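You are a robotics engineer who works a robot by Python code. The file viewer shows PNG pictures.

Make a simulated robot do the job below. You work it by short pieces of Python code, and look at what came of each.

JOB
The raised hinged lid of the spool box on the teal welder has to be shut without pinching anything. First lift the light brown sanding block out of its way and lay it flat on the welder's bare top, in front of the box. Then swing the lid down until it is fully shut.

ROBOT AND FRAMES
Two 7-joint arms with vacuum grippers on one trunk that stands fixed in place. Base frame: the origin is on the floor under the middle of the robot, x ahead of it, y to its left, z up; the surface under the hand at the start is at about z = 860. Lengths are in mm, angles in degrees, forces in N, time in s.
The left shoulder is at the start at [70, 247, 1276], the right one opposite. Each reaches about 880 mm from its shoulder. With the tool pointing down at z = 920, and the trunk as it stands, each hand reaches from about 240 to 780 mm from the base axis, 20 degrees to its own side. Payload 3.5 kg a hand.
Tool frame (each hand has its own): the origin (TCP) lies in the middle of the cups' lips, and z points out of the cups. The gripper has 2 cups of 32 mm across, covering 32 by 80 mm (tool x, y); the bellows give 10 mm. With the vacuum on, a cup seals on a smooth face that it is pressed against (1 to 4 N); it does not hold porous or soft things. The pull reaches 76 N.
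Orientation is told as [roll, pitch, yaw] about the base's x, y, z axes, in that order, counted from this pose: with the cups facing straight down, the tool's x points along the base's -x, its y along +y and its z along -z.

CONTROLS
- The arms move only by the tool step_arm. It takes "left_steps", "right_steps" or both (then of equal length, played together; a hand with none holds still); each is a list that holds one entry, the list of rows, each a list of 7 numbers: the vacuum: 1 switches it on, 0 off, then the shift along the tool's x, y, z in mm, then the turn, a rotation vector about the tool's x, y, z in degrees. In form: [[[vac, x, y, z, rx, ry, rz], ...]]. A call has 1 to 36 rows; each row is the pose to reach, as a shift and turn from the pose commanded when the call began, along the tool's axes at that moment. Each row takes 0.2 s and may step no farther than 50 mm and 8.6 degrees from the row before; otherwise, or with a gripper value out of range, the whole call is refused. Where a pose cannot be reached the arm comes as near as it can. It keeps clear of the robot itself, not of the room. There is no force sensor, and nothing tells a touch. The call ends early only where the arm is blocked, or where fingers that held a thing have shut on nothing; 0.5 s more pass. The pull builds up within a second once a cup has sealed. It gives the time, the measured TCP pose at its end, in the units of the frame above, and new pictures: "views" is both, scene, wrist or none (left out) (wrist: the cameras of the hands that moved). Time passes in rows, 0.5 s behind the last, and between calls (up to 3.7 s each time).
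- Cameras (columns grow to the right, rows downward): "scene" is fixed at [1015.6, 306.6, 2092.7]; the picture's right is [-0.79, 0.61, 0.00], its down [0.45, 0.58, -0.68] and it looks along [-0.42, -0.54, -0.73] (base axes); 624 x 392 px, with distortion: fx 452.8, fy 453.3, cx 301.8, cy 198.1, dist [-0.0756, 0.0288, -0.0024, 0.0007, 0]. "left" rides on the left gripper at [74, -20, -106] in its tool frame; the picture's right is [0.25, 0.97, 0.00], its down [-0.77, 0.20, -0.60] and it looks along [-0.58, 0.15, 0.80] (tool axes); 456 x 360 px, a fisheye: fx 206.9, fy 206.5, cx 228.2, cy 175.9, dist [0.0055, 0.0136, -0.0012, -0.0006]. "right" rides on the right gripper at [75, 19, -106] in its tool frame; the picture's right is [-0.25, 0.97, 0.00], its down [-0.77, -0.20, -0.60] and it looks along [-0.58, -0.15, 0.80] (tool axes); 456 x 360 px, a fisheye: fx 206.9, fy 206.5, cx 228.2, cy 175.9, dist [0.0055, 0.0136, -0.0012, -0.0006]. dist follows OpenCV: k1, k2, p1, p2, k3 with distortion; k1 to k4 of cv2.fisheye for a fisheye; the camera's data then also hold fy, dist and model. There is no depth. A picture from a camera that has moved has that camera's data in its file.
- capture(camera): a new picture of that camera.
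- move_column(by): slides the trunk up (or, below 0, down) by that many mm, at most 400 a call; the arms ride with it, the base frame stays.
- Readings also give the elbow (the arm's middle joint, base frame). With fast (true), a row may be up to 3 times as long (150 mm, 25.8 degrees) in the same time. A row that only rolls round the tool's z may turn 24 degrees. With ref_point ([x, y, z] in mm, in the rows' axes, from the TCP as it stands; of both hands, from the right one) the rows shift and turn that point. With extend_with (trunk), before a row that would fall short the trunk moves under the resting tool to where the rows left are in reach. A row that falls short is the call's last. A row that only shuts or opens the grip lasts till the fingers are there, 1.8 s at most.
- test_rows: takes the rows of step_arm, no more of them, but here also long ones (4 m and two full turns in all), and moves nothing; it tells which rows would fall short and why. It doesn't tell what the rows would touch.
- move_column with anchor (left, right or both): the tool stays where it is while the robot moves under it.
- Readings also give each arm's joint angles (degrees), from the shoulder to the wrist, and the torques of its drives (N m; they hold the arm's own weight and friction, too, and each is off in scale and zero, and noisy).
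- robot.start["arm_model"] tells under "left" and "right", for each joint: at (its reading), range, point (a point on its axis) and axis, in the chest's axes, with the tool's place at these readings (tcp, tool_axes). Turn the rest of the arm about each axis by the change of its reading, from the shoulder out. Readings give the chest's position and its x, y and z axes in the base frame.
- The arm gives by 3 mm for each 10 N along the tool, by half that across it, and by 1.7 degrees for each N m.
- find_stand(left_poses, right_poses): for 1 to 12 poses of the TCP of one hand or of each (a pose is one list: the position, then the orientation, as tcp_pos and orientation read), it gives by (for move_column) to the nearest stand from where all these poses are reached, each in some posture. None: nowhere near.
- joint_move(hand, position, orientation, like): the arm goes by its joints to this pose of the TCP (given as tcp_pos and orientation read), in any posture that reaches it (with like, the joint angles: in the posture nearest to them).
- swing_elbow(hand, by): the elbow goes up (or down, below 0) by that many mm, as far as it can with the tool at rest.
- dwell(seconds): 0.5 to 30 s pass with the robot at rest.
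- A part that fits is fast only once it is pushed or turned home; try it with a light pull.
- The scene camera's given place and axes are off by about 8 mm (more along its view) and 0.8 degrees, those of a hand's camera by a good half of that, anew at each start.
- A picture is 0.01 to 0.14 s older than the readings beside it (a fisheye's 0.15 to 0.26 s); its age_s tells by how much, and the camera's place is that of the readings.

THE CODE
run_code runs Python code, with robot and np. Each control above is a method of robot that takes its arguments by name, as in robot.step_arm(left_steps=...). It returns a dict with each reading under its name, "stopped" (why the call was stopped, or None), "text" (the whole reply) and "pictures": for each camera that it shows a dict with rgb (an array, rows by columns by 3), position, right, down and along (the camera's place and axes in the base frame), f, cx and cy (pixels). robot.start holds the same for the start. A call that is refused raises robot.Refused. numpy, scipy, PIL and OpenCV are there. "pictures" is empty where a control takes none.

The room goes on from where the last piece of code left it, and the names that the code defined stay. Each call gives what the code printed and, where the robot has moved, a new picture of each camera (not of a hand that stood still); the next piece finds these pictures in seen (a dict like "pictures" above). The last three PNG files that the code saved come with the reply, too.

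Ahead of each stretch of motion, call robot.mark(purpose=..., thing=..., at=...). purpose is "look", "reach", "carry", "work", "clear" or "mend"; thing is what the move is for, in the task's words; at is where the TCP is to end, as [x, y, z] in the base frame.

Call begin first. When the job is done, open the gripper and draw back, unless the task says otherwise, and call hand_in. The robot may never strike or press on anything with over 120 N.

Request:
begin()

```text
The code runs in /workdir/runs/start0.
clock: 0.0
left_tcp_pos: [381.1, -71.7, 1420.9]
left_orientation: [0.1, 0.0, 0.0]
left_joint angles: [166.5, -11.1, 57.5, 77.6, 53.6, -83.2, 4.6]
left_joint torques: [12.0, 14.21, 0.36, -6.5, 0.06, -0.01, 0.0]
left_elbow: [166.1, 154.0, 1607.8]
right_tcp_pos: [424.5, -472.7, 1319.9]
right_orientation: [0.0, -0.1, -0.2]
right_joint angles: [162.3, -1.5, -48.2, 101.3, -33.5, -63.8, -15.8]
right_joint torques: [11.28, -5.48, -1.51, -6.43, 0.04, -0.02, -0.05]
right_elbow: [199.1, -262.8, 1612.3]
trunk travel left (down, up): [-772.0, 68.0]
chest position: [-1.2, -0.7, 1277.5]
chest axes: [[1.0, -0.0004, -0.0001], [0.0004, 1.0, 0.0002], [0.0001, -0.0002, 1.0]]
at 0 s; pictures: scene, right, left
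```

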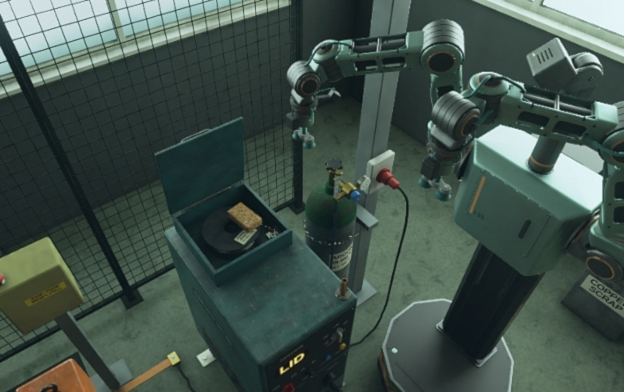

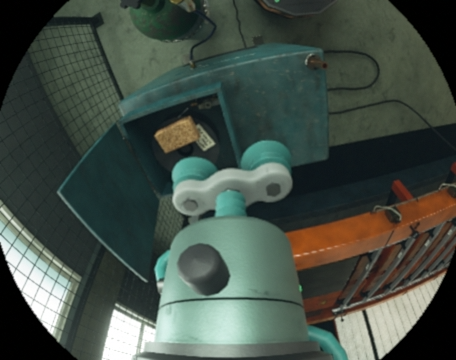

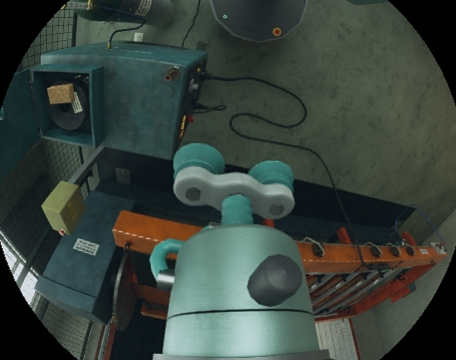

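```python
import cv2, json
from PIL import Image
S=robot.start
print(S.keys())
for k,p in S['pictures'].items():
    print(k,{a:(b if a!='rgb' else b.shape) for a,b in p.items()})
print(S['arm_model'])
def up(p,box,s,name):
    im=Image.fromarray(np.asarray(p['rgb']).astype(np.uint8)).crop(box)
    im=im.resize((im.width*s,im.height*s),Image.BICUBIC)
    im.save(name)
P0=S['pictures']
up(P0['scene'],(140,100,380,392),4,'a.png')
up(P0['right'],(40,20,340,300),4,'b.png')
up(P0['left'],(0,20,230,180),5,'c.png')
```

```text
dict_keys(['stopped', 'text', 'clock', 'left_tcp_pos', 'left_orientation', 'left_joint angles', 'left_joint torques', 'left_elbow', 'right_tcp_pos', 'right_orientation', 'right_joint angles', 'right_joint torques', 'right_elbow', 'trunk travel left (down, up)', 'chest position', 'chest axes', 'pictures', 'arm_model'])
scene {'position': array([1015.6,  306.6, 2092.7]), 'right': array([-0.7917,  0.6109,  0.    ]), 'down': array([ 0.4456,  0.5774, -0.6841]), 'along': array([-0.418 , -0.5416, -0.7294]), 'f': 452.8, 'cx': 301.8, 'cy': 198.1, 'fy': 453.3, 'dist': array([-0.0756,  0.0288, -0.0024,  0.0007,  0.    ]), 'model': 'radial', 'age_s': 0.036, 'rgb': (392, 624, 3)}
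right {'position': array([ 351. , -453.2, 1425.8]), 'right': array([0.2546, 0.967 , 0.0022]), 'down': array([ 0.7697, -0.204 ,  0.6049]), 'along': array([ 0.5854, -0.1524, -0.7963]), 'f': 206.9, 'cx': 228.2, 'cy': 175.9, 'fy': 206.5, 'dist': array([ 0.0055,  0.0136, -0.0012, -0.0006]), 'model': 'fisheye', 'age_s': 0.213, 'rgb': (360, 456, 3)}
left {'position': array([ 306.7,  -93.5, 1526.8]), 'right': array([-2.530e-01,  9.674e-01,  2.000e-04]), 'down': array([0.7704, 0.2014, 0.6049]), 'along': array([ 0.5851,  0.1532, -0.7963]), 'f': 206.9, 'cx': 228.2, 'cy': 175.9, 'fy': 206.5, 'dist': array([ 0.0055,  0.0136, -0.0012, -0.0006]), 'model': 'fisheye', 'age_s': 0.205, 'rgb': (360, 456, 3)}
{'left': {'at': [166.52, -11.12, 57.47, 77.56, 53.56, -83.17, 4.62], 'range': [[-66.0, 170.0], [-23.0, 147.0], [-147.0, 147.0], [2.0, 144.0], [-84.0, 84.0], [-115.0, 115.0], [-172.0, 172.0]], 'point': [[69.9, 174.5, 0.0], [69.9, 247.0, 0.0], [94.4, 226.3, 102.3], [166.6, 152.4, 332.1], [304.2, -65.4, 344.8], [381.1, -71.6, 335.5], [381.1, -71.6, 280.5]], 'axis': [[0.0, -1.0, 0.0002], [-0.9725, 0.0, 0.2331], [-0.2287, 0.1927, -0.9542], [0.8441, 0.5276, -0.0957], [0.1188, -0.0099, 0.9929], [-0.0806, -0.9967, -0.0003], [0.0002, -0.0003, 1.0]], 'slides': [False, False, False, False, False, False, False], 'tcp': [381.1, -71.5, 145.5], 'tool_axes': [[-1.0, 0.0001, 0.0002], [0.0001, 1.0, 0.0003], [-0.0002, 0.0003, -1.0]]}, 'right': {'at': [162.28, -1.46, -48.16, 101.27, -33.5, -63.85, -15.82], 'range': [[-66.0, 170.0], [-23.0, 147.0], [-147.0, 147.0], [2.0, 144.0], [-84.0, 84.0], [-115.0, 115.0], [-172.0, 172.0]], 'point': [[69.9, -173.9, 0.1], [69.9, -246.4, 0.1], [102.5, -243.7, 102.2], [198.5, -260.4, 334.6], [357.4, -452.5, 268.5], [424.5, -471.6, 234.2], [424.5, -471.6, 179.2]], 'axis': [[0.0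, -1.0, 0.0002], [0.9526, -0.0001, -0.3043], [0.3042, 0.0257, 0.9523], [0.7046, 0.6667, -0.2431], [-0.4236, 0.1203, -0.8978], [-0.2733, -0.9619, 0.0], [0.0004, -0.0002, -1.0]], 'slides': [False, False, False, False, False, False, False], 'tcp': [424.6, -471.6, 44.2], 'tool_axes': [[-1.0, 0.0007, -0.0004], [0.0007, 1.0, -0.0002], [0.0004, -0.0002, -1.0]]}}
at 0 s; pictures: a.png, b.png, c.png
```

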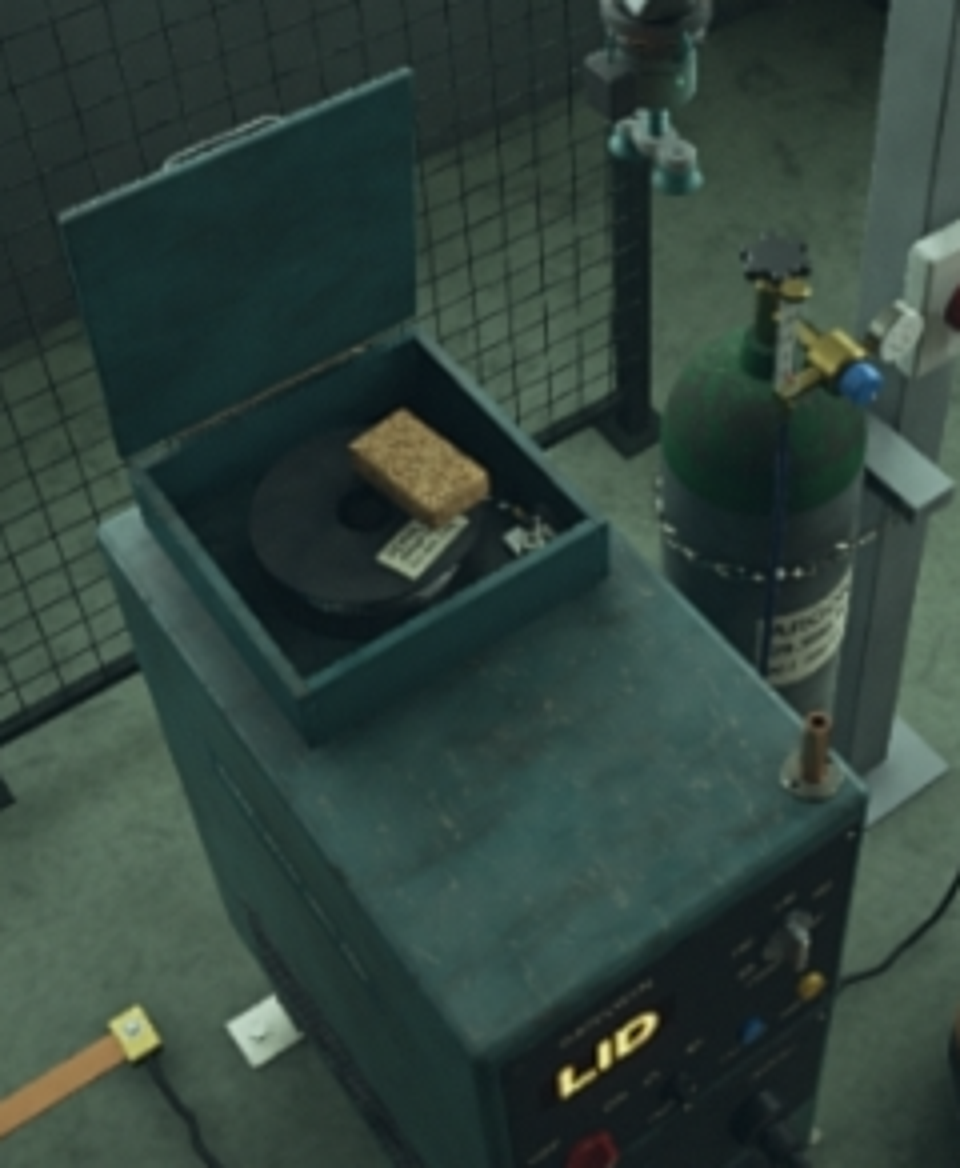

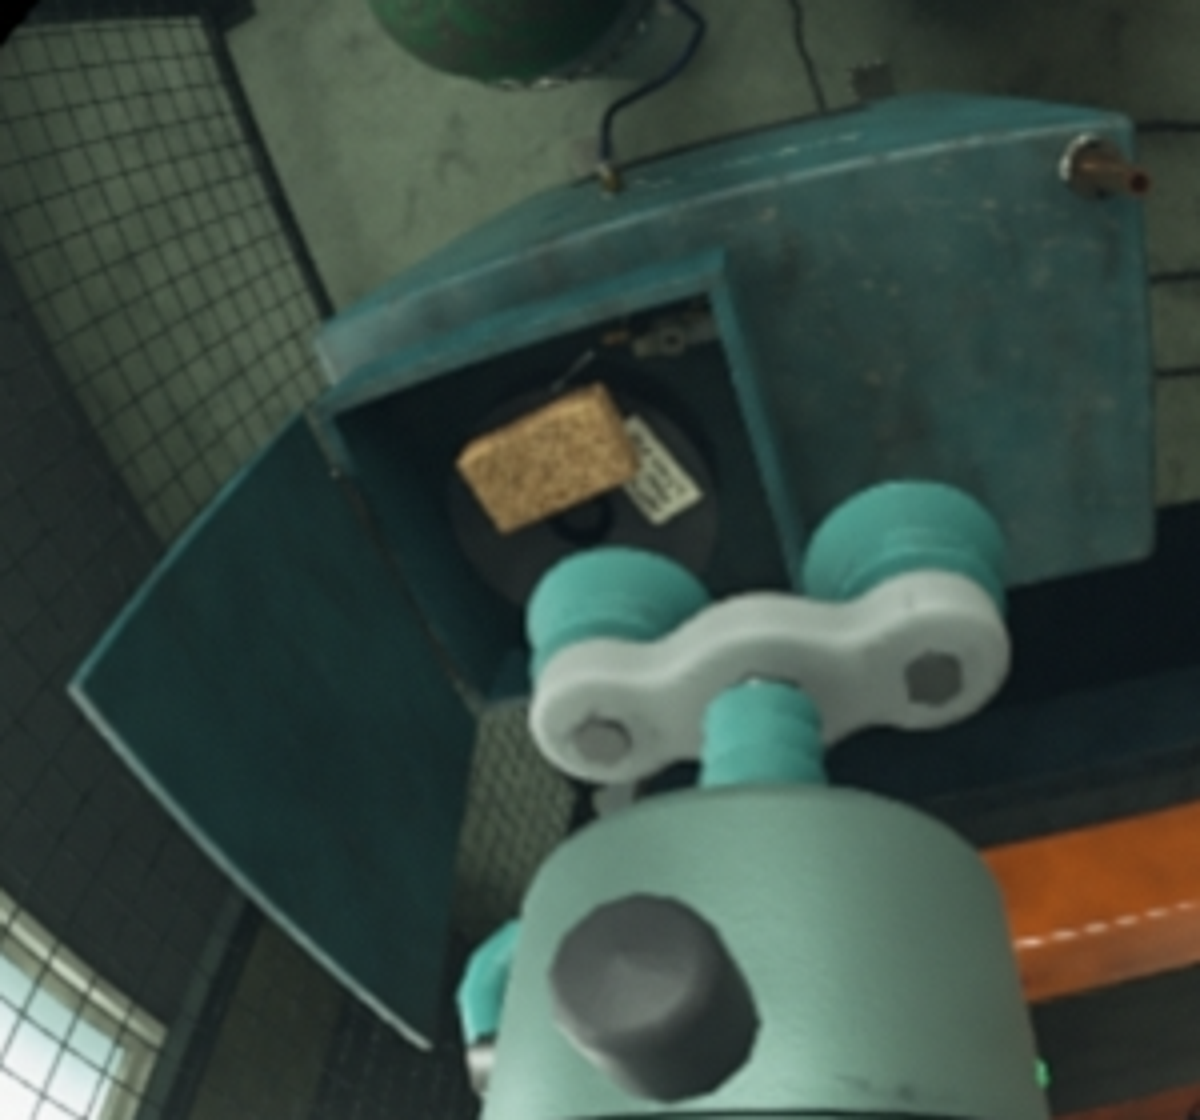

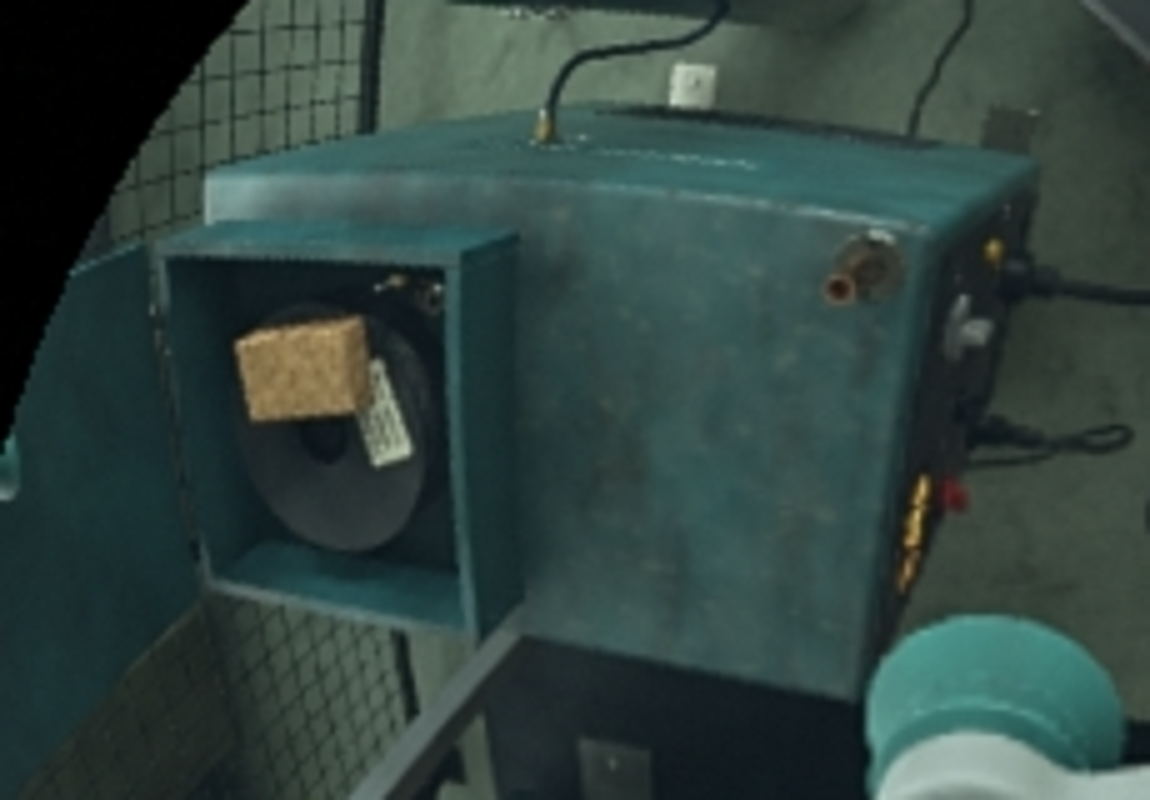

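```python
from scipy.spatial.transform import Rotation as Rot
from scipy.optimize import least_squares
np.set_printoptions(precision=1,suppress=True,linewidth=150)
def KM(p): return np.array([[p['f'],0,p['cx']],[0,p['fy'],p['cy']],[0,0,1.]])
def RM(p):
    R=np.array([p['right'],p['down'],p['along']],float)
    u,s,vt=np.linalg.svd(R); return u@vt
def ray(p,uv):
    a=np.array(uv,float).reshape(1,1,2)
    if p['model']=='fisheye': n=cv2.fisheye.undistortPoints(a,KM(p),np.array(p['dist'],float))
    else: n=cv2.undistortPoints(a,KM(p),np.array(p['dist'],float))
    d=RM(p).T@np.array([n[0,0,0],n[0,0,1],1.]); return np.array(p['position'],float),d/np.linalg.norm(d)
def proj(p,X):
    X=np.atleast_2d(np.array(X,float)); c=(X-np.array(p['position']))@RM(p).T
    if p['model']=='fisheye':
        r=np.hypot(c[:,0],c[:,1]); th=np.arctan2(r,c[:,2]); k=p['dist']
        td=th*(1+k[0]*th**2+k[1]*th**4+k[2]*th**6+k[3]*th**8)
        return np.c_[p['f']*td*c[:,0]/r+p['cx'],p['fy']*td*c[:,1]/r+p['cy']]
    return cv2.projectPoints(c,np.zeros(3),np.zeros(3),KM(p),np.array(p['dist'],float))[0].reshape(-1,2)
def tri(obs):
    A=np.zeros((3,3));b=np.zeros(3)
    for p,uv in obs:
        o,d=ray(p,uv);M=np.eye(3)-np.outer(d,d);A+=M;b+=M@o
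    X=np.linalg.solve(A,b)
    return X,[ (proj(p,X)[0]-np.array(uv)).round(1).tolist() for p,uv in obs]
def onz(p,uv,z):
    o,d=ray(p,uv); return o+d*(z-o[2])/d[2]
A=lambda x,y:(140+(x+.5)/4-.5,100+(y+.5)/4-.5)
B=lambda x,y:(40+(x+.5)/4-.5,20+(y+.5)/4-.5)
C=lambda x,y:(0+(x+.5)/5-.5,20+(y+.5)/5-.5)
sc,rr,ll=P0['scene'],P0['right'],P0['left']
F={
'box front near(-x) top':[(sc,A(606,522)),(rr,B(718,277)),(ll,C(457,255))],
'box front far top':[(sc,A(302,692)),(ll,C(474,636))],
'box back near top':[(sc,A(416,330)),(rr,B(317,405)),(ll,C(160,248))],
'box back far top':[(sc,A(131,467)),(rr,B(478,714)),(ll,C(208,588))],
'lid tip near':[(sc,A(410,69)),(rr,B(73,689))],
'lid tip far':[(sc,A(61,217)),(rr,B(428,1047))],
'box front near bottom':[(sc,A(606,572)),(rr,B(724,248)),(ll,C(518,234))],
'box front far bottom':[(sc,A(312,745)),(ll,C(522,597))],
'blk back near':[(sc,A(400,409)),(rr,B(459,462)),(ll,C(236,343))],
'blk back far':[(sc,A(350,447)),(rr,B(503,533)),(ll,C(252,420))],
'blk front far':[(sc,A(436,508)),(rr,B(636,470)),(ll,C(353,410))],
'blk front near':[(sc,A(487,472)),(rr,B(595,393)),(ll,C(345,325))],
'nozzle tip':[(sc,A(818,719)),(rr,B(1138,181)),(ll,C(838,289))],
'welder front near':[(sc,A(866,790)),(rr,B(1130,120)),(ll,C(930,230))],
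'welder front far':[(sc,A(482,1055)),(rr,B(1152,553)),(ll,C(858,700))],
'welder back near':[(rr,B(316,340)),(ll,C(207,180))],
}
for k,o in F.items():
    X,e=tri(o); print(k,X,e)
```

```text
box front near(-x) top [ 456.2 -498.9  909.4] [[-3.9, -3.9], [1.6, -2.6], [3.7, 0.0]]
box front far top [ 745.8 -496.5  914.4] [[-1.9, -3.5], [3.0, -0.4]]
box back near top [ 455.4 -789.5  916.4] [[-2.5, -5.0], [3.0, -1.3], [2.8, -0.7]]
box back far top [ 747.7 -792.4  921.8] [[-2.8, -4.8], [2.8, -2.0], [1.5, -0.5]]
lid tip near [ 449.6 -740.7 1234.4] [[-0.8, -4.1], [6.9, -3.9]]
lid tip far [ 747.6 -751.9 1229.3] [[-1.3, -3.7], [3.4, -3.0]]
box front near bottom [ 454.7 -498.6  834.5] [[-2.9, -2.9], [0.9, -1.4], [2.9, -0.1]]
box front far bottom [ 749.7 -493.5  842.5] [[-1.8, -2.9], [2.5, -0.4]]
blk back near [ 526.4 -703.1  923.9] [[-2.5, -4.2], [2.0, -1.7], [2.6, -0.3]]
blk back far [ 586.1 -692.6  925.8] [[-3.0, -4.7], [2.4, -2.3], [2.5, -0.2]]
blk front far [ 566.9 -585.2  926.8] [[-3.2, -3.9], [2.0, -1.8], [2.7, -0.5]]
blk front near [ 508.  -595.2  920. ] [[-2.9, -3.4], [1.9, -2.0], [2.4, -0.2]]
nozzle tip [ 447.5 -230.9  914.8] [[-2.8, -2.4], [-0.4, -1.0], [3.7, 0.4]]
welder front near [ 417.7 -195.6  827. ] [[-2.4, -2.5], [-1.1, -0.9], [3.8, 1.0]]
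welder front far [ 789.6 -196.6  839. ] [[-3.1, -2.4], [0.3, -1.3], [2.0, 0.3]]
welder back near [ 419.1 -821.8  847.3] [[-0.1, -0.3], [0.0, 0.2]]
at 0 s; pictures: none, as the robot has not moved
```

```python
from PIL import ImageDraw
def zoom(p,box,s,name=None,pts=None,gamma=0.7,lines=None,grid=10):
    a=np.asarray(p['rgb']).astype(float)/255
    a=(a**gamma*255).astype(np.uint8)
    im=Image.fromarray(a).crop(box); im=im.resize((im.width*s,im.height*s),Image.BICUBIC)
    d=ImageDraw.Draw(im)
    T=lambda u,v:((u-box[0]+.5)*s-.5,(v-box[1]+.5)*s-.5)
    if grid:
        for u in range((box[0]//grid+1)*grid,box[2],grid):
            x,_=T(u,0); d.line([x,0,x,6],fill='yellow'); d.text((x-8,7),str(u),fill='yellow')
        for v in range((box[1]//grid+1)*grid,box[3],grid):
            _,y=T(0,v); d.line([0,y,6,y],fill='yellow'); d.text((8,y-5),str(v),fill='yellow')
    if pts is not None:
        for u,v in pts:
            x,y=T(u,v); d.ellipse([x-1.5,y-1.5,x+1.5,y+1.5],fill='red')
    if lines is not None:
        for L in lines:
            d.line([T(u,v) for u,v in L],fill='red')
    if name: im.save(name)
    return im
R0=np.diag([-1.,1,-1])
def Rtool(o): return Rot.from_euler('xyz',o,degrees=True).as_matrix()@R0
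def Otool(R): return Rot.from_matrix(R@R0.T).as_euler('xyz',degrees=True)
def cups(pos,o,z=0,r=16):
    R=Rtool(o);t=np.linspace(0,2*np.pi,40)
    return [np.array(pos)+np.c_[r*np.cos(t),r*np.sin(t)+sy*24,0*t+z]@R.T for sy in(-1,1)]
cr=cups(S['right_tcp_pos'],S['right_orientation']);cl=cups(S['left_tcp_pos'],S['left_orientation'])
i1=zoom(sc,(280,110,330,160),12,lines=[proj(sc,c) for c in cr])
i2=zoom(sc,(410,160,460,210),12,lines=[proj(sc,c) for c in cl])
im=Image.new('RGB',(1200,600));im.paste(i1,(0,0));im.paste(i2,(600,0));im.save('a.png')
zoom(rr,(160,125,305,225),8,'b.png',lines=[proj(rr,c) for c in cr])
zoom(ll,(160,125,305,225),8,'c.png',lines=[proj(ll,c) for c in cl])
```

```text
at 0 s; pictures: a.png, b.png, c.png
```

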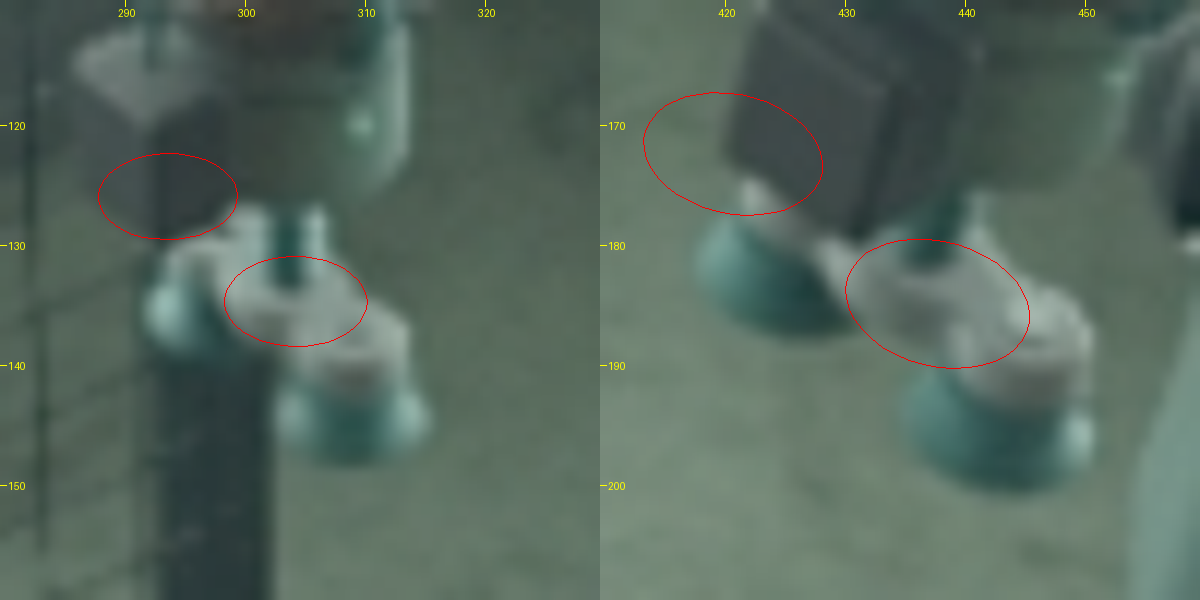

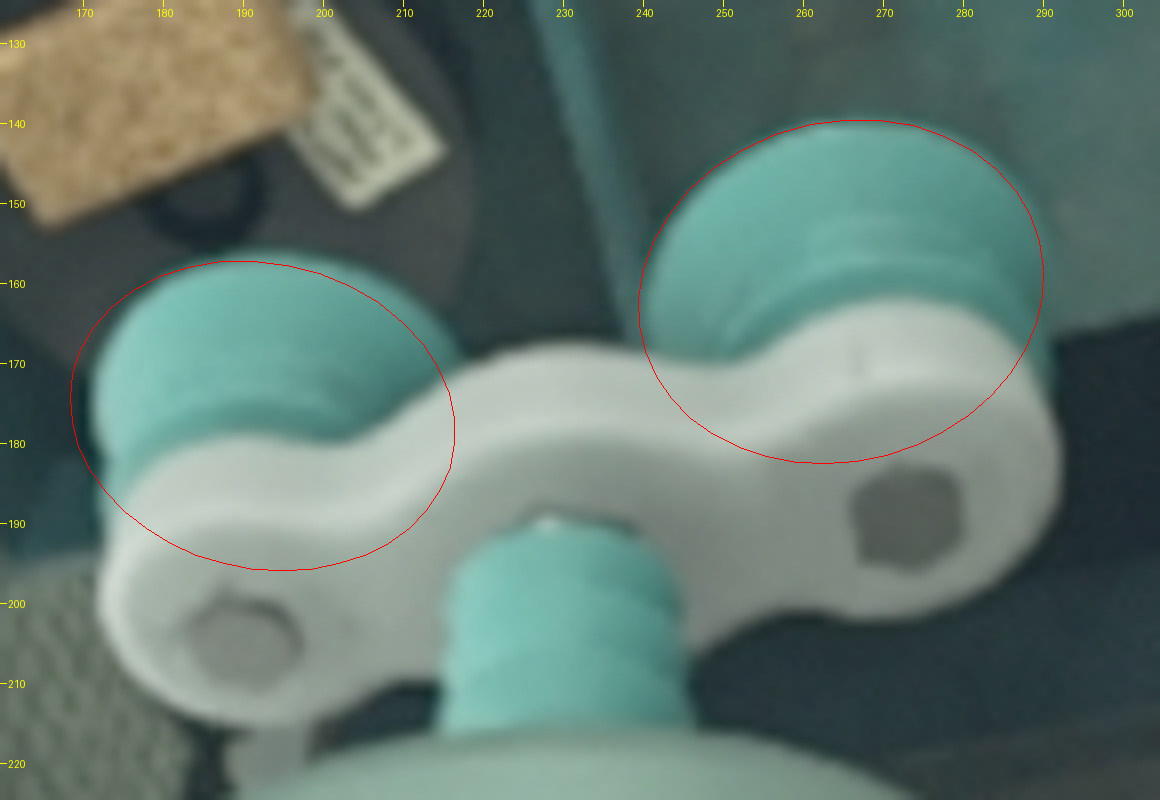

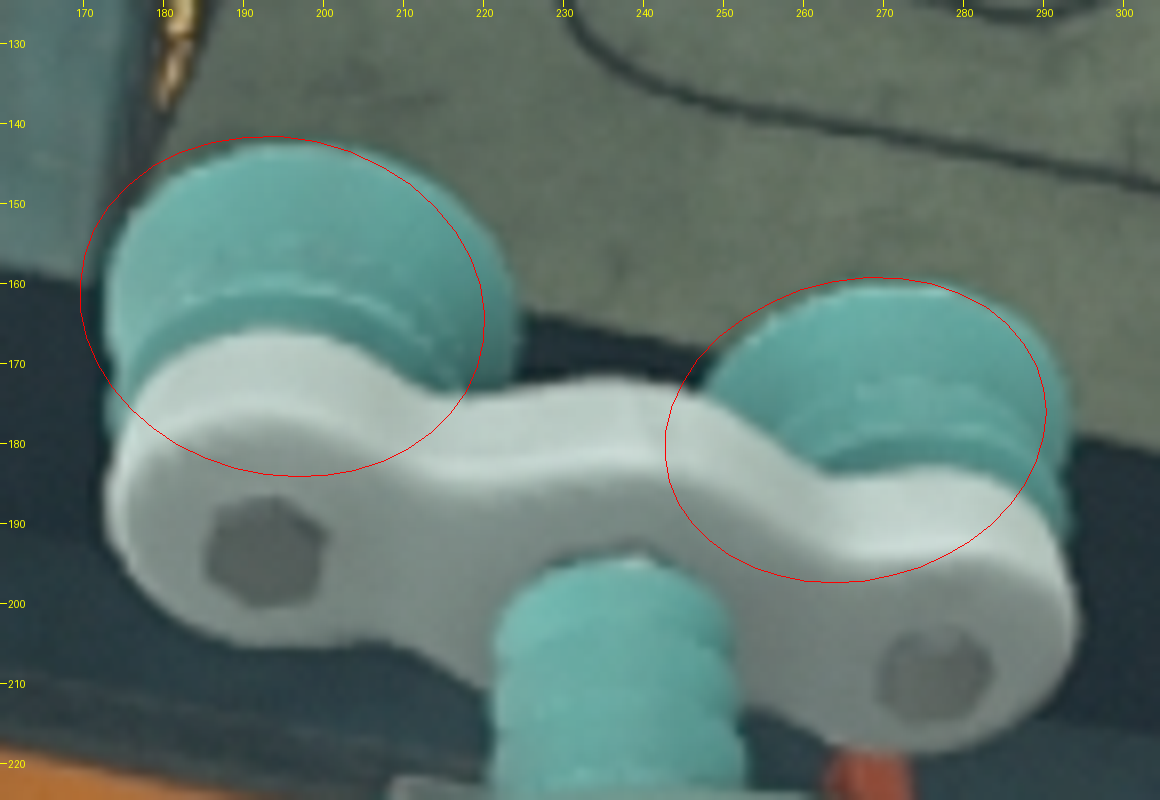

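```python
zoom(sc,(145,108,305,298),7,'a.png',gamma=.6)
zoom(rr,(48,70,248,292),6,'b.png',gamma=.6)
zoom(ll,(10,50,120,156),11,'c.png',gamma=.6)
```

```text
at 0 s; pictures: a.png, b.png, c.png
```

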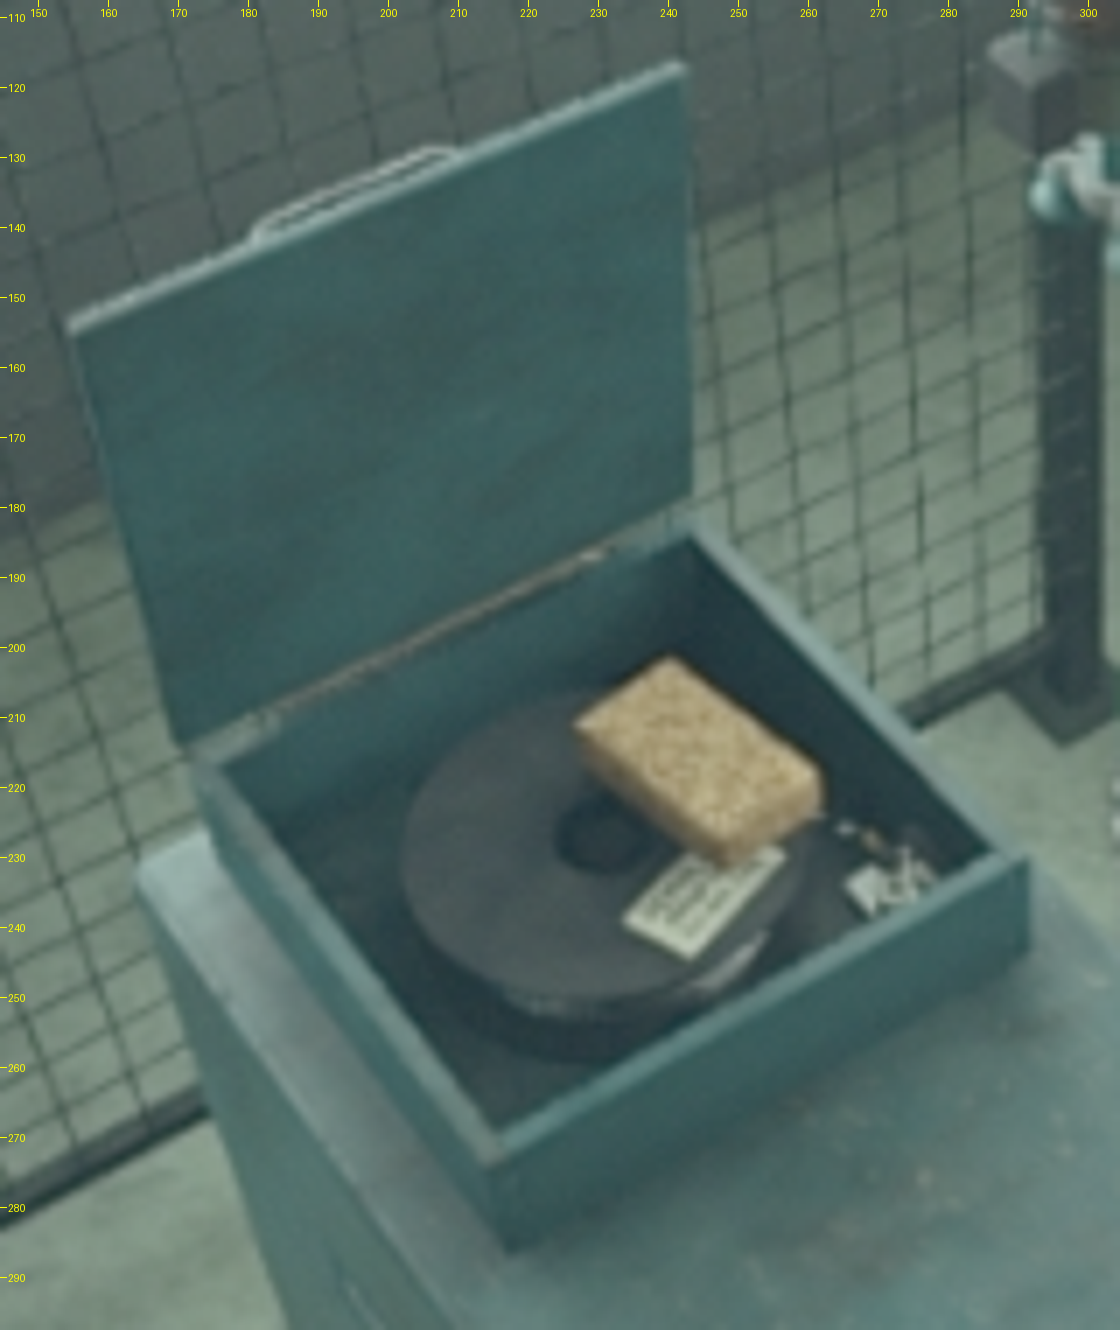

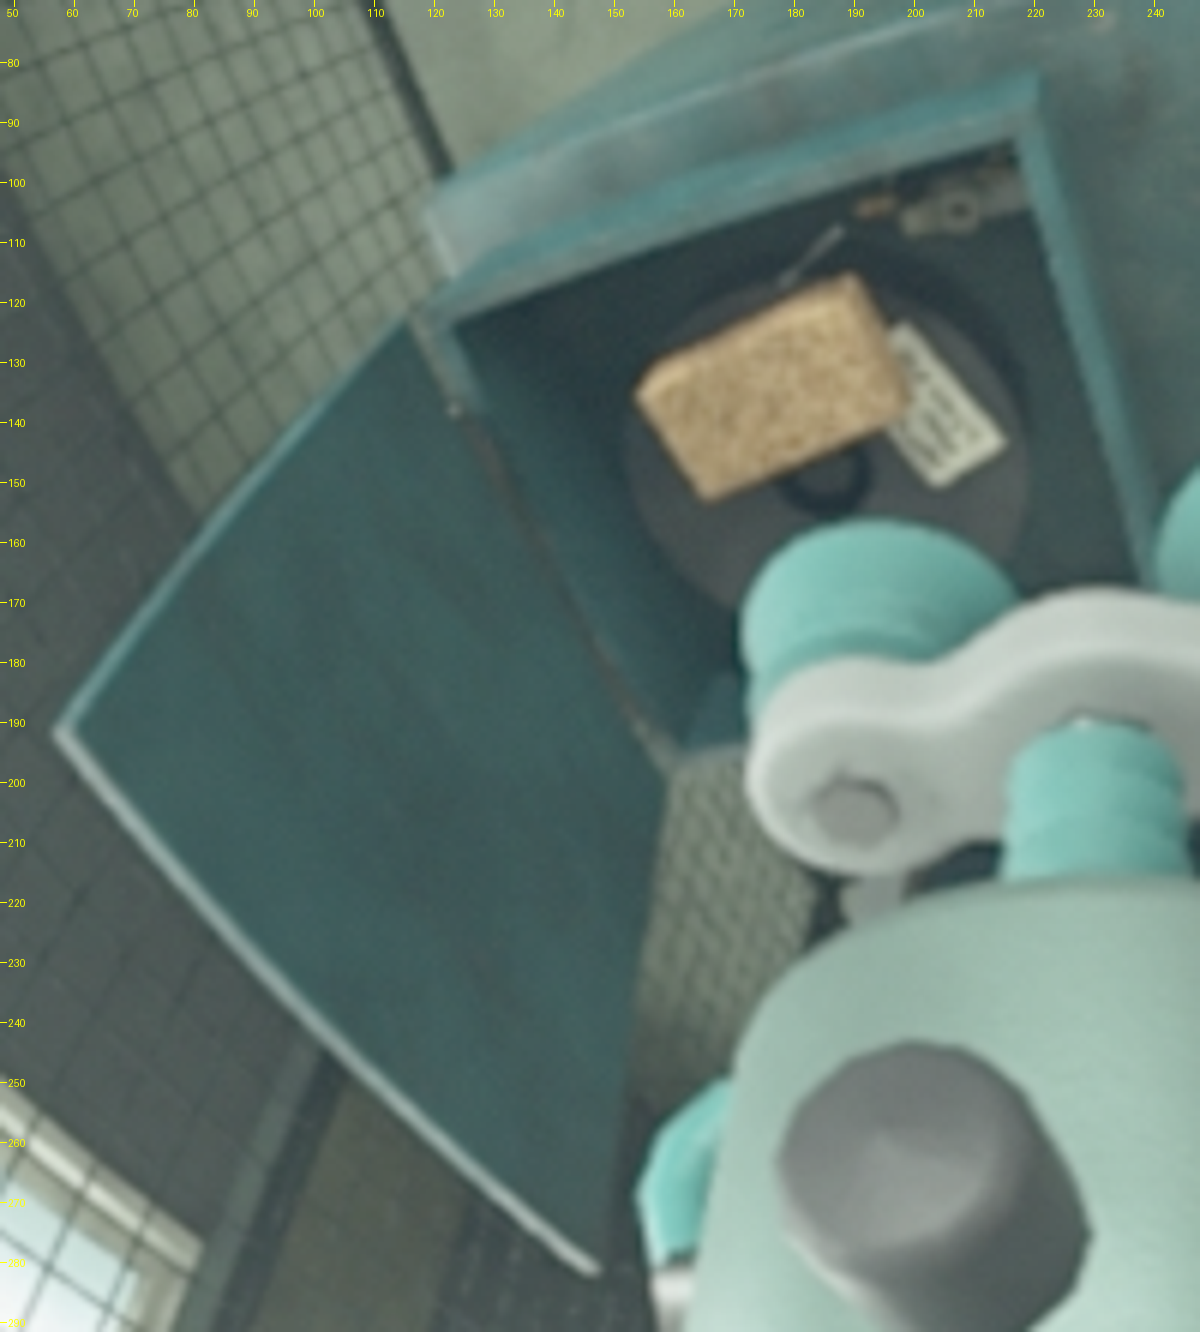

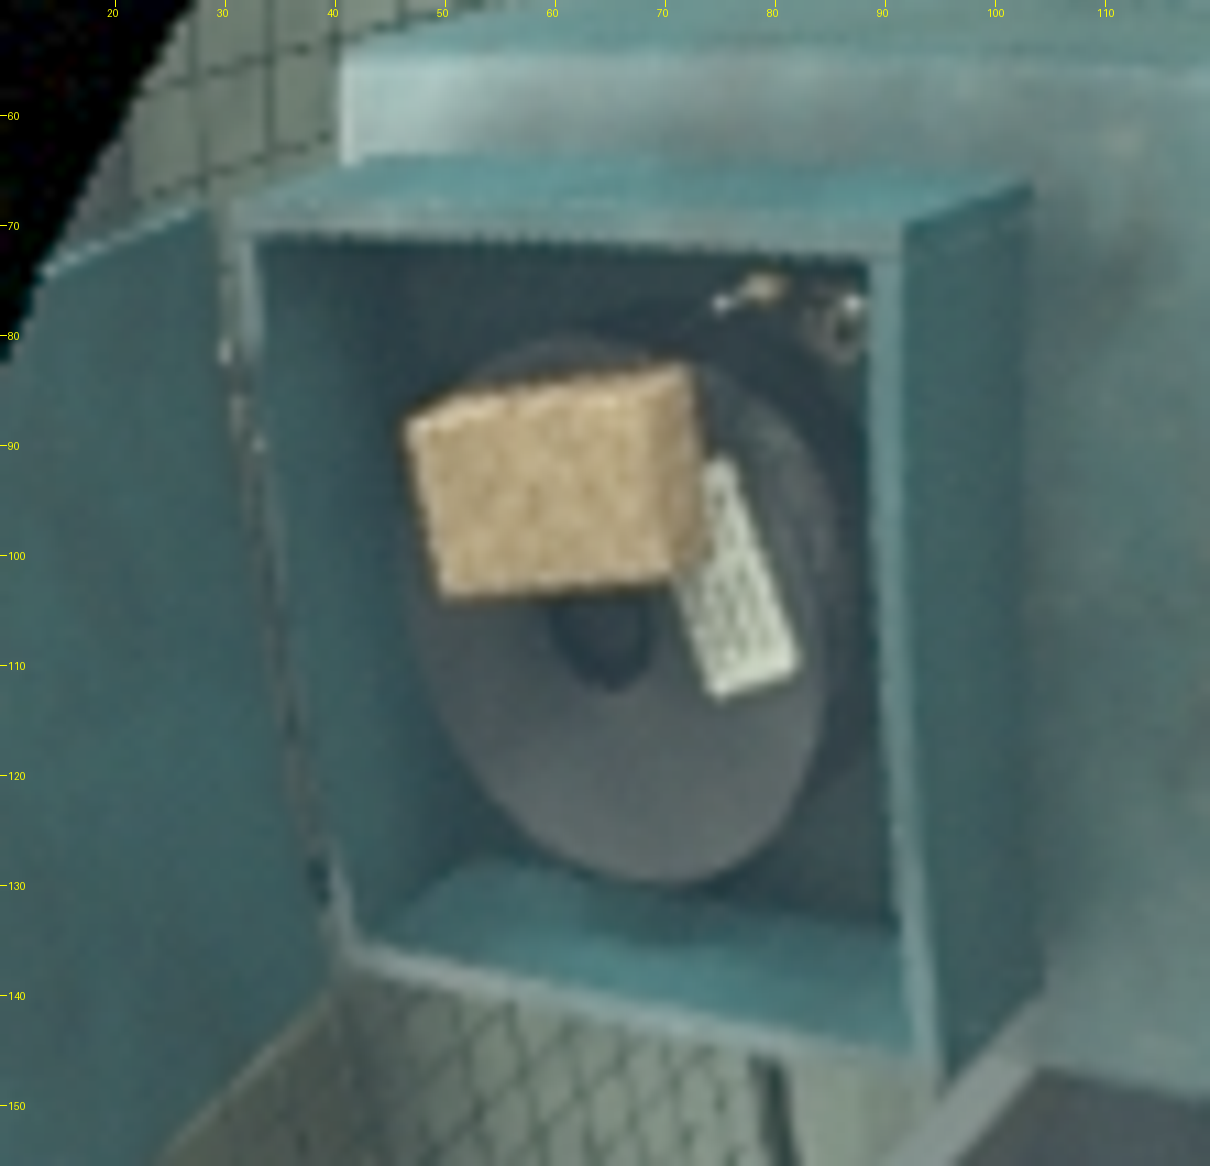

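```python
def Z(box,s): return lambda x,y:(box[0]+(x+.5)/s-.5,box[1]+(y+.5)/s-.5)
a_=Z((145,108),7);b_=Z((48,70),6);c_=Z((10,50),11)
def corr(p,c):
    q=dict(p);R=RM(p)
    q['position']=np.array(p['position'])+R.T@c[:3]
    R2=Rot.from_rotvec(np.radians(c[3:])).as_matrix()@R
    q['right'],q['down'],q['along']=R2
    return q
init=dict(bx=600,by=-790,byaw=0,W=295,D=295,zr=930,zw=860,t=8,la=90,L=300,hz=4,hy=0,
 kx=547,ky=-644,kyaw=10,kl=108,kw=60,kz=940,kh=28,
 l1x=620,l1y=-590,l2x=610,l2y=-550,l3x=540,l3y=-560,nx=447,ny=-231,nz=920)
def pts(m):
    Rb=Rot.from_euler('z',m['byaw'],degrees=True).as_matrix();o=np.array([m['bx'],m['by'],0])
    b=lambda x,y,z:o+Rb@np.array([x,y,z])
    W,D,t=m['W']/2,m['D'],m['t'];P={}
    for n,s in(('n',-1),('f',1)):
        P['F'+n]=b(s*W,D,m['zr']);P['B'+n]=b(s*W,0,m['zr'])
        P['Fi'+n]=b(s*(W-t),D-t,m['zr']);P['Bi'+n]=b(s*(W-t),t,m['zr'])
        P['Fb'+n]=b(s*W,D,m['zw']);P['Bb'+n]=b(s*W,0,m['zw'])
        a=np.radians(m['la'])
        P['T'+n]=b(s*W,m['hy']+m['L']*np.cos(a),m['zr']+m['hz']+m['L']*np.sin(a))
    Rk=Rot.from_euler('z',m['kyaw'],degrees=True).as_matrix()
    for n,s in(('n',-1),('f',1)):
        for e,u in(('B',-1),('F',1)):
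            P['k'+e+n]=np.array([m['kx'],m['ky'],m['kz']])+Rk@np.array([s*m['kw']/2,u*m['kl']/2,0])
            P['k'+e+n+'b']=P['k'+e+n]-[0,0,m['kh']]
    for i in '123': P['l'+i]=np.array([m['l'+i+'x'],m['l'+i+'y'],m['kz']-m['kh']+.5])
    P['noz']=np.array([m['nx'],m['ny'],m['nz']])
    return P
OBS=[]
def add(cam,p,d,sig=.5):
    for k,uv in d.items(): OBS.append((cam,p,k,np.array(uv),sig))
add('scene',sc,dict(Fn=a_(1029,858),Ff=a_(493,1163),Fin=a_(995,853),Fif=a_(501,1132),Bin=a_(690,537),Bif=a_(224,768),Fbn=a_(1029,948),Fbf=a_(510,1256),
 Tn=a_(684,65),Tf=a_(68,326),kBn=a_(671,655),kBf=a_(573,724),kFn=a_(821,772),kFf=a_(722,838),kFfb=a_(726,872),kFnb=a_(822,807),l1=a_(621,920),l2=a_(689,959),l3=a_(787,855),noz=A(818,719)))
add('right',rr,dict(Fin=b_(1014,136),Bin=b_(452,326),Fbn=b_(1037,70),Tn=b_(60,733),Tf=b_(595,1273),kBn=b_(635,396),kBf=b_(705,503),kFf=b_(908,413),kFnb=b_(853,271),l1=b_(937,489),l2=b_(1008,441),noz=B(1138,181)))
add('left',ll,dict(Fn=c_(903,226),Fin=c_(868,260),Bin=c_(255,234),Bif=c_(357,936),Fif=c_(912,1052),Fbn=c_(1032,182),kBn=c_(404,424),kBf=c_(442,601),kFf=c_(672,578),kFnb=c_(692,363),l1=c_(712,701),l2=c_(802,672),l3=c_(732,455),noz=C(838,289)))
FIX=[]
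def cupc(pos,o,s): return np.array(pos)+Rtool(o)@np.array([0,24*s,0])
rp,ro,lp,lo=S['right_tcp_pos'],S['right_orientation'],S['left_tcp_pos'],S['left_orientation']
for cam,p,X,off,sg in [('scene',sc,cupc(rp,ro,1),(4.8,10.0),.5),('scene',sc,cupc(rp,ro,-1),(4.2,9.9),.7),('scene',sc,cupc(lp,lo,1),(4.9,10.4),.5),('scene',sc,cupc(lp,lo,-1),(4.5,10.3),.7),
  ('right',rr,cupc(rp,ro,1),(.5,.2),1),('right',rr,cupc(rp,ro,-1),(2.3,-1.2),1),('left',ll,cupc(lp,lo,-1),(3.6,.6),1),('left',ll,cupc(lp,lo,1),(3,.5),1)]:
    FIX.append((cam,p,X,proj(p,X)[0]+off,sg))
def fit(init,prior={}):
    keys=list(init)
    def un(v): return {'scene':v[:6],'right':v[6:12],'left':v[12:18]},dict(zip(keys,v[18:]))
    def res(v):
        c,m=un(v);P=pts(m);r=[];cache={}
        def cp(cam,p):
            if id(p) not in cache: cache[id(p)]=corr(p,c[cam])
            return cache[id(p)]
        for cam,p,k,uv,sg in OBS: r+=list((proj(cp(cam,p),P[k])[0]-uv)/sg)
        for cam,p,X,uv,sg in FIX: r+=list((proj(cp(cam,p),X)[0]-uv)/sg)
        r+=list(c['scene']/[6,6,10,.7,.7,.7])+list(c['right']/[3,3,4,.4,.4,.4])+list(c['left']/[3,3,4,.4,.4,.4])
        for k,(mu,sg) in prior.items(): r.append((m[k]-mu)/sg)
        return np.array(r)
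    s=least_squares(res,np.r_[np.zeros(18),list(init.values())],loss='soft_l1',f_scale=2,x_scale='jac')
    c,m=un(s.x);sd=np.sqrt(np.diag(np.linalg.pinv(s.jac.T@s.jac)))
    print({k:np.round(v,2).tolist() for k,v in c.items()})
    print(', '.join(f"{k}={m[k]:.1f}±{e:.1f}" for k,e in zip(keys,sd[18:])))
    r=s.fun[:2*len(OBS)].reshape(-1,2)
    print('rms',np.sqrt((r**2).mean()),[(o[0],o[2],(e*o[4]).round(1).tolist()) for o,e in zip(OBS,r) if np.abs(e).max()>2])
    return c,m
PR=dict(hz=(4,1),hy=(0,1),zw=(860,10))
CC,M=fit(init,PR)
print(pts(M)['Tn'],pts(M)['Tf'])
```

```text
{'scene': [-5.56, -4.34, -0.87, -0.99, 0.26, 0.27], 'right': [-0.2, 0.75, -3.05, -0.12, 0.33, 0.13], 'left': [-1.78, -0.26, -0.85, -0.04, 0.17, 0.1]}
bx=598.3±1.8, by=-802.3±3.9, byaw=-0.0±0.2, W=298.2±1.6, D=299.9±2.2, zr=930.0±3.1, zw=858.5±3.7, t=12.5±0.7, la=82.8±0.5, L=309.0±3.3, hz=4.0±1.0, hy=0.0±1.0, kx=544.1±1.6, ky=-651.5±2.9, kyaw=9.0±0.5, kl=110.5±1.3, kw=62.8±1.0, kz=940.3±3.2, kh=28.4±1.6, l1x=621.7±1.9, l1y=-600.5±2.9, l2x=606.7±1.9, l2y=-560.1±2.7, l3x=534.6±2.0, l3y=-585.8±3.1, nx=443.3±1.5, ny=-241.6±1.8, nz=936.8±3.1
rms 0.5744128566099592 [('scene', 'Tf', [1.4, -0.3])]
[ 449.3 -763.3 1240.5] [ 747.5 -763.4 1240.5]
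at 0 s; pictures: none, as the robot has not moved
```

```python
scc,rrc,llc=corr(sc,CC['scene']),corr(rr,CC['right']),corr(ll,CC['left'])
for z in (800,900,1000,1100): print('valve',onz(scc,A(775,257),z),' dome(right cam)',onz(rrc,B(510,0),z-200))
print('fence post foot',onz(scc,A(630,432),0),onz(scc,(133,296),0),'column foot',onz(scc,(357,290),0))
def ony(p,uv,y):
    o,d=ray(p,uv); return o+d*(y-o[1])/d[1]
for y in(-790,-800,-810): print('handle',ony(scc,a_(262,222),y),ony(scc,a_(432,149),y))
from scipy.interpolate import CubicSpline
from scipy.spatial.transform import Slerp
CMD=[np.array(S['right_tcp_pos'],float),Rtool(S['right_orientation'])]
def rows_from(poses,vac,base=None):
    p0,R0_=base or CMD;rows=[]
    for i,(p,R) in enumerate(poses):
        v=vac[i] if hasattr(vac,'__len__') else vac
        rows.append([int(v)]+[float(x) for x in np.r_[R0_.T@(p-p0),Rot.from_matrix(R0_.T@R).as_rotvec(degrees=True)]])
    return rows
def bez(ctrl,o1,n,base=None):
    p0,Ra=base or CMD
    c=np.array([p0]+list(ctrl),float);u=np.linspace(0,1,400)
    from math import comb
    N=len(c)-1;Q=sum(comb(N,i)*np.outer(u**i*(1-u)**(N-i),c[i]) for i in range(N+1))
    s=np.r_[0,np.cumsum(np.linalg.norm(np.diff(Q,axis=0),axis=1))]
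    sl=Slerp([0,1],Rot.from_matrix([Ra,Rtool(o1)]));out=[]
    for k in range(1,n+1):
        f=.5-.5*np.cos(np.pi*k/n)
        out.append((np.array([np.interp(f*s[-1],s,Q[:,j]) for j in range(3)]),sl(f).as_matrix()))
    return out
def steps(poses,base=None):
    L=[tuple(base or CMD)]+list(poses)
    return max(np.linalg.norm(a[0]-b[0]) for a,b in zip(L,L[1:])),max(np.degrees(Rot.from_matrix(a[1].T@b[1]).magnitude()) for a,b in zip(L,L[1:]))
def go(poses,vac,views='both',**kw):
    r=robot.step_arm(right_steps=[rows_from(poses,vac)],views=views,**kw)
    CMD[:]=[poses[-1][0].copy(),poses[-1][1].copy()]
    print(r['text']);print('stopped',r['stopped'],'cmd',CMD[0],Otool(CMD[1]));return r
p1=bez([(530,-630,1180),(544,-651,1080),(544,-651,1000)],[0,0,9],15)
print(steps(p1))
extra=[(np.array(p,float),Rtool(o)) for p,o in [((544,-651,935),(0,0,9)),((544,-651,1010),(0,0,9)),((580,-360,1010),(0,0,0)),((580,-360,885),(0,0,0)),((540,-450,1150),(0,-10,0)),((480,-720,1285),(0,-30,0)),((480,-830,1285),(0,-35,0)),((485,-830,1205),(0,-35,0))]]
print(robot.test_rows(right_steps=[rows_from(p1+extra,0)])['text'])
print(Rtool((0,-35,0))[:,2])
```

```text
valve [  23.7 -781.2  800. ]  dome(right cam) [ 192.4 -649.4  600. ]
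valve [ 100.4 -697.7  900. ]  dome(right cam) [ 211.3 -625.7  700. ]
valve [ 177.1 -614.2 1000. ]  dome(right cam) [ 230.3 -602.   800. ]
valve [ 253.9 -530.7 1100. ]  dome(right cam) [ 249.3 -578.3  900. ]
fence post foot [ -140.  -1269.6     0. ] [  957.9 -1283.9     0. ] column foot [ -32.1 -585.9    0. ]
handle [ 650.1 -790.  1230.7] [ 565.3 -790.  1231.1]
handle [ 646.7 -800.  1222.8] [ 561.1 -800.  1223.2]
handle [ 643.3 -810.  1214.9] [ 556.9 -810.  1215.3]
(np.float64(41.88191922339117), np.float64(0.9617185472287988))
every row is in reach
[ 0.6  0.  -0.8]
at 0 s; pictures: scene
```

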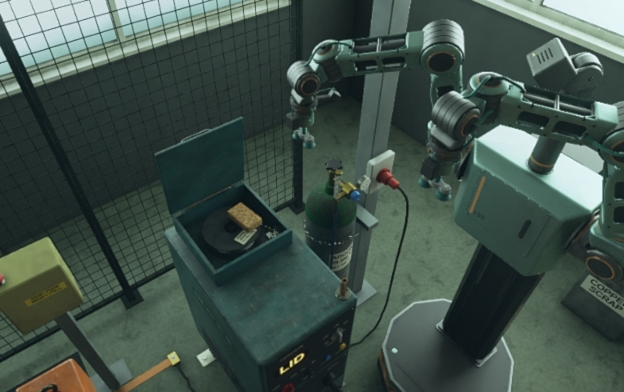

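```python
robot.mark(purpose='reach',thing='light brown sanding block',at=[544,-651,935])
r1=go(p1,0)
P1=r1['pictures']
```

```text
clock: 3.5
left_tcp_pos: [381.3, -71.8, 1420.8]
left_orientation: [0.1, 0.0, 0.0]
left_joint angles: [166.5, -11.2, 57.4, 77.5, 53.5, -83.2, 4.6]
left_joint torques: [12.2, 13.49, 0.69, -6.52, 0.09, -0.02, -0.03]
left_elbow: [167.5, 150.8, 1610.0]
right_tcp_pos: [545.9, -650.8, 1000.4]
right_orientation: [0.0, 0.4, 9.0]
right_joint angles: [112.2, 32.5, -32.7, 56.6, -29.9, -49.4, -26.9]
right_joint torques: [19.24, -6.23, -1.68, -5.23, -0.01, 0.04, -0.09]
right_elbow: [349.5, -450.9, 1362.0]
right joints allow a turn about the tool's z of: [300.0, -200.0]
trunk travel left (down, up): [-772.0, 68.0]
chest position: [-1.2, -0.5, 1277.5]
chest axes: [[1.0, 0.0, -0.0001], [0.0, 1.0, 0.0001], [0.0001, -0.0001, 1.0]]
stopped None cmd [ 544. -651. 1000.] [0. 0. 9.]
at 4 s; pictures: scene, right
```

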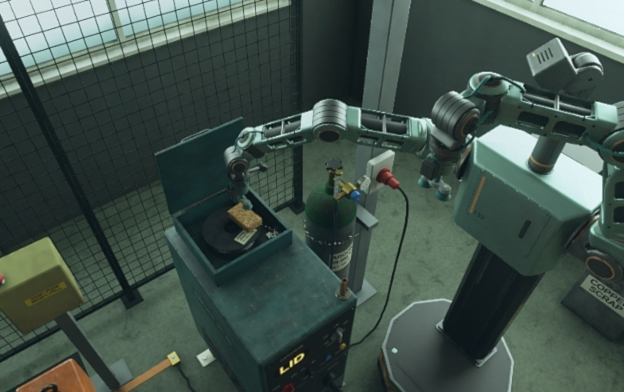

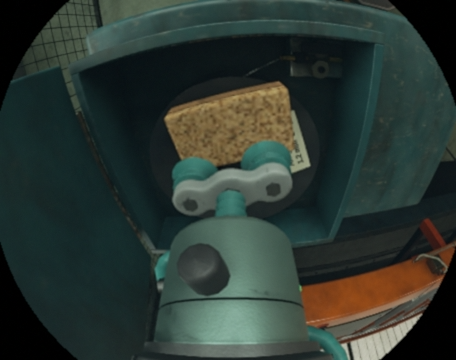

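```python
r1c=seen['right'];s1c=seen['scene']
print(r1c['position'],P1['right']['position'])
PP=pts(M)
zoom(r1c,(150,65,320,185),7,'a.png',pts=proj(corr(r1c,CC['right']),list(PP.values())),gamma=.7)
zoom(r1c,(55,5,400,275),4,'b.png',pts=proj(corr(r1c,CC['right']),list(PP.values())),gamma=.55,grid=20)
zoom(s1c,(215,170,275,240),12,'c.png',lines=[proj(scc,c) for c in cups(r1['right_tcp_pos'],r1['right_orientation'])])
```

```text
[ 468.5 -642.7 1105.2] [ 468.5 -642.7 1105.2]
at 4 s; pictures: a.png, b.png, c.png
```

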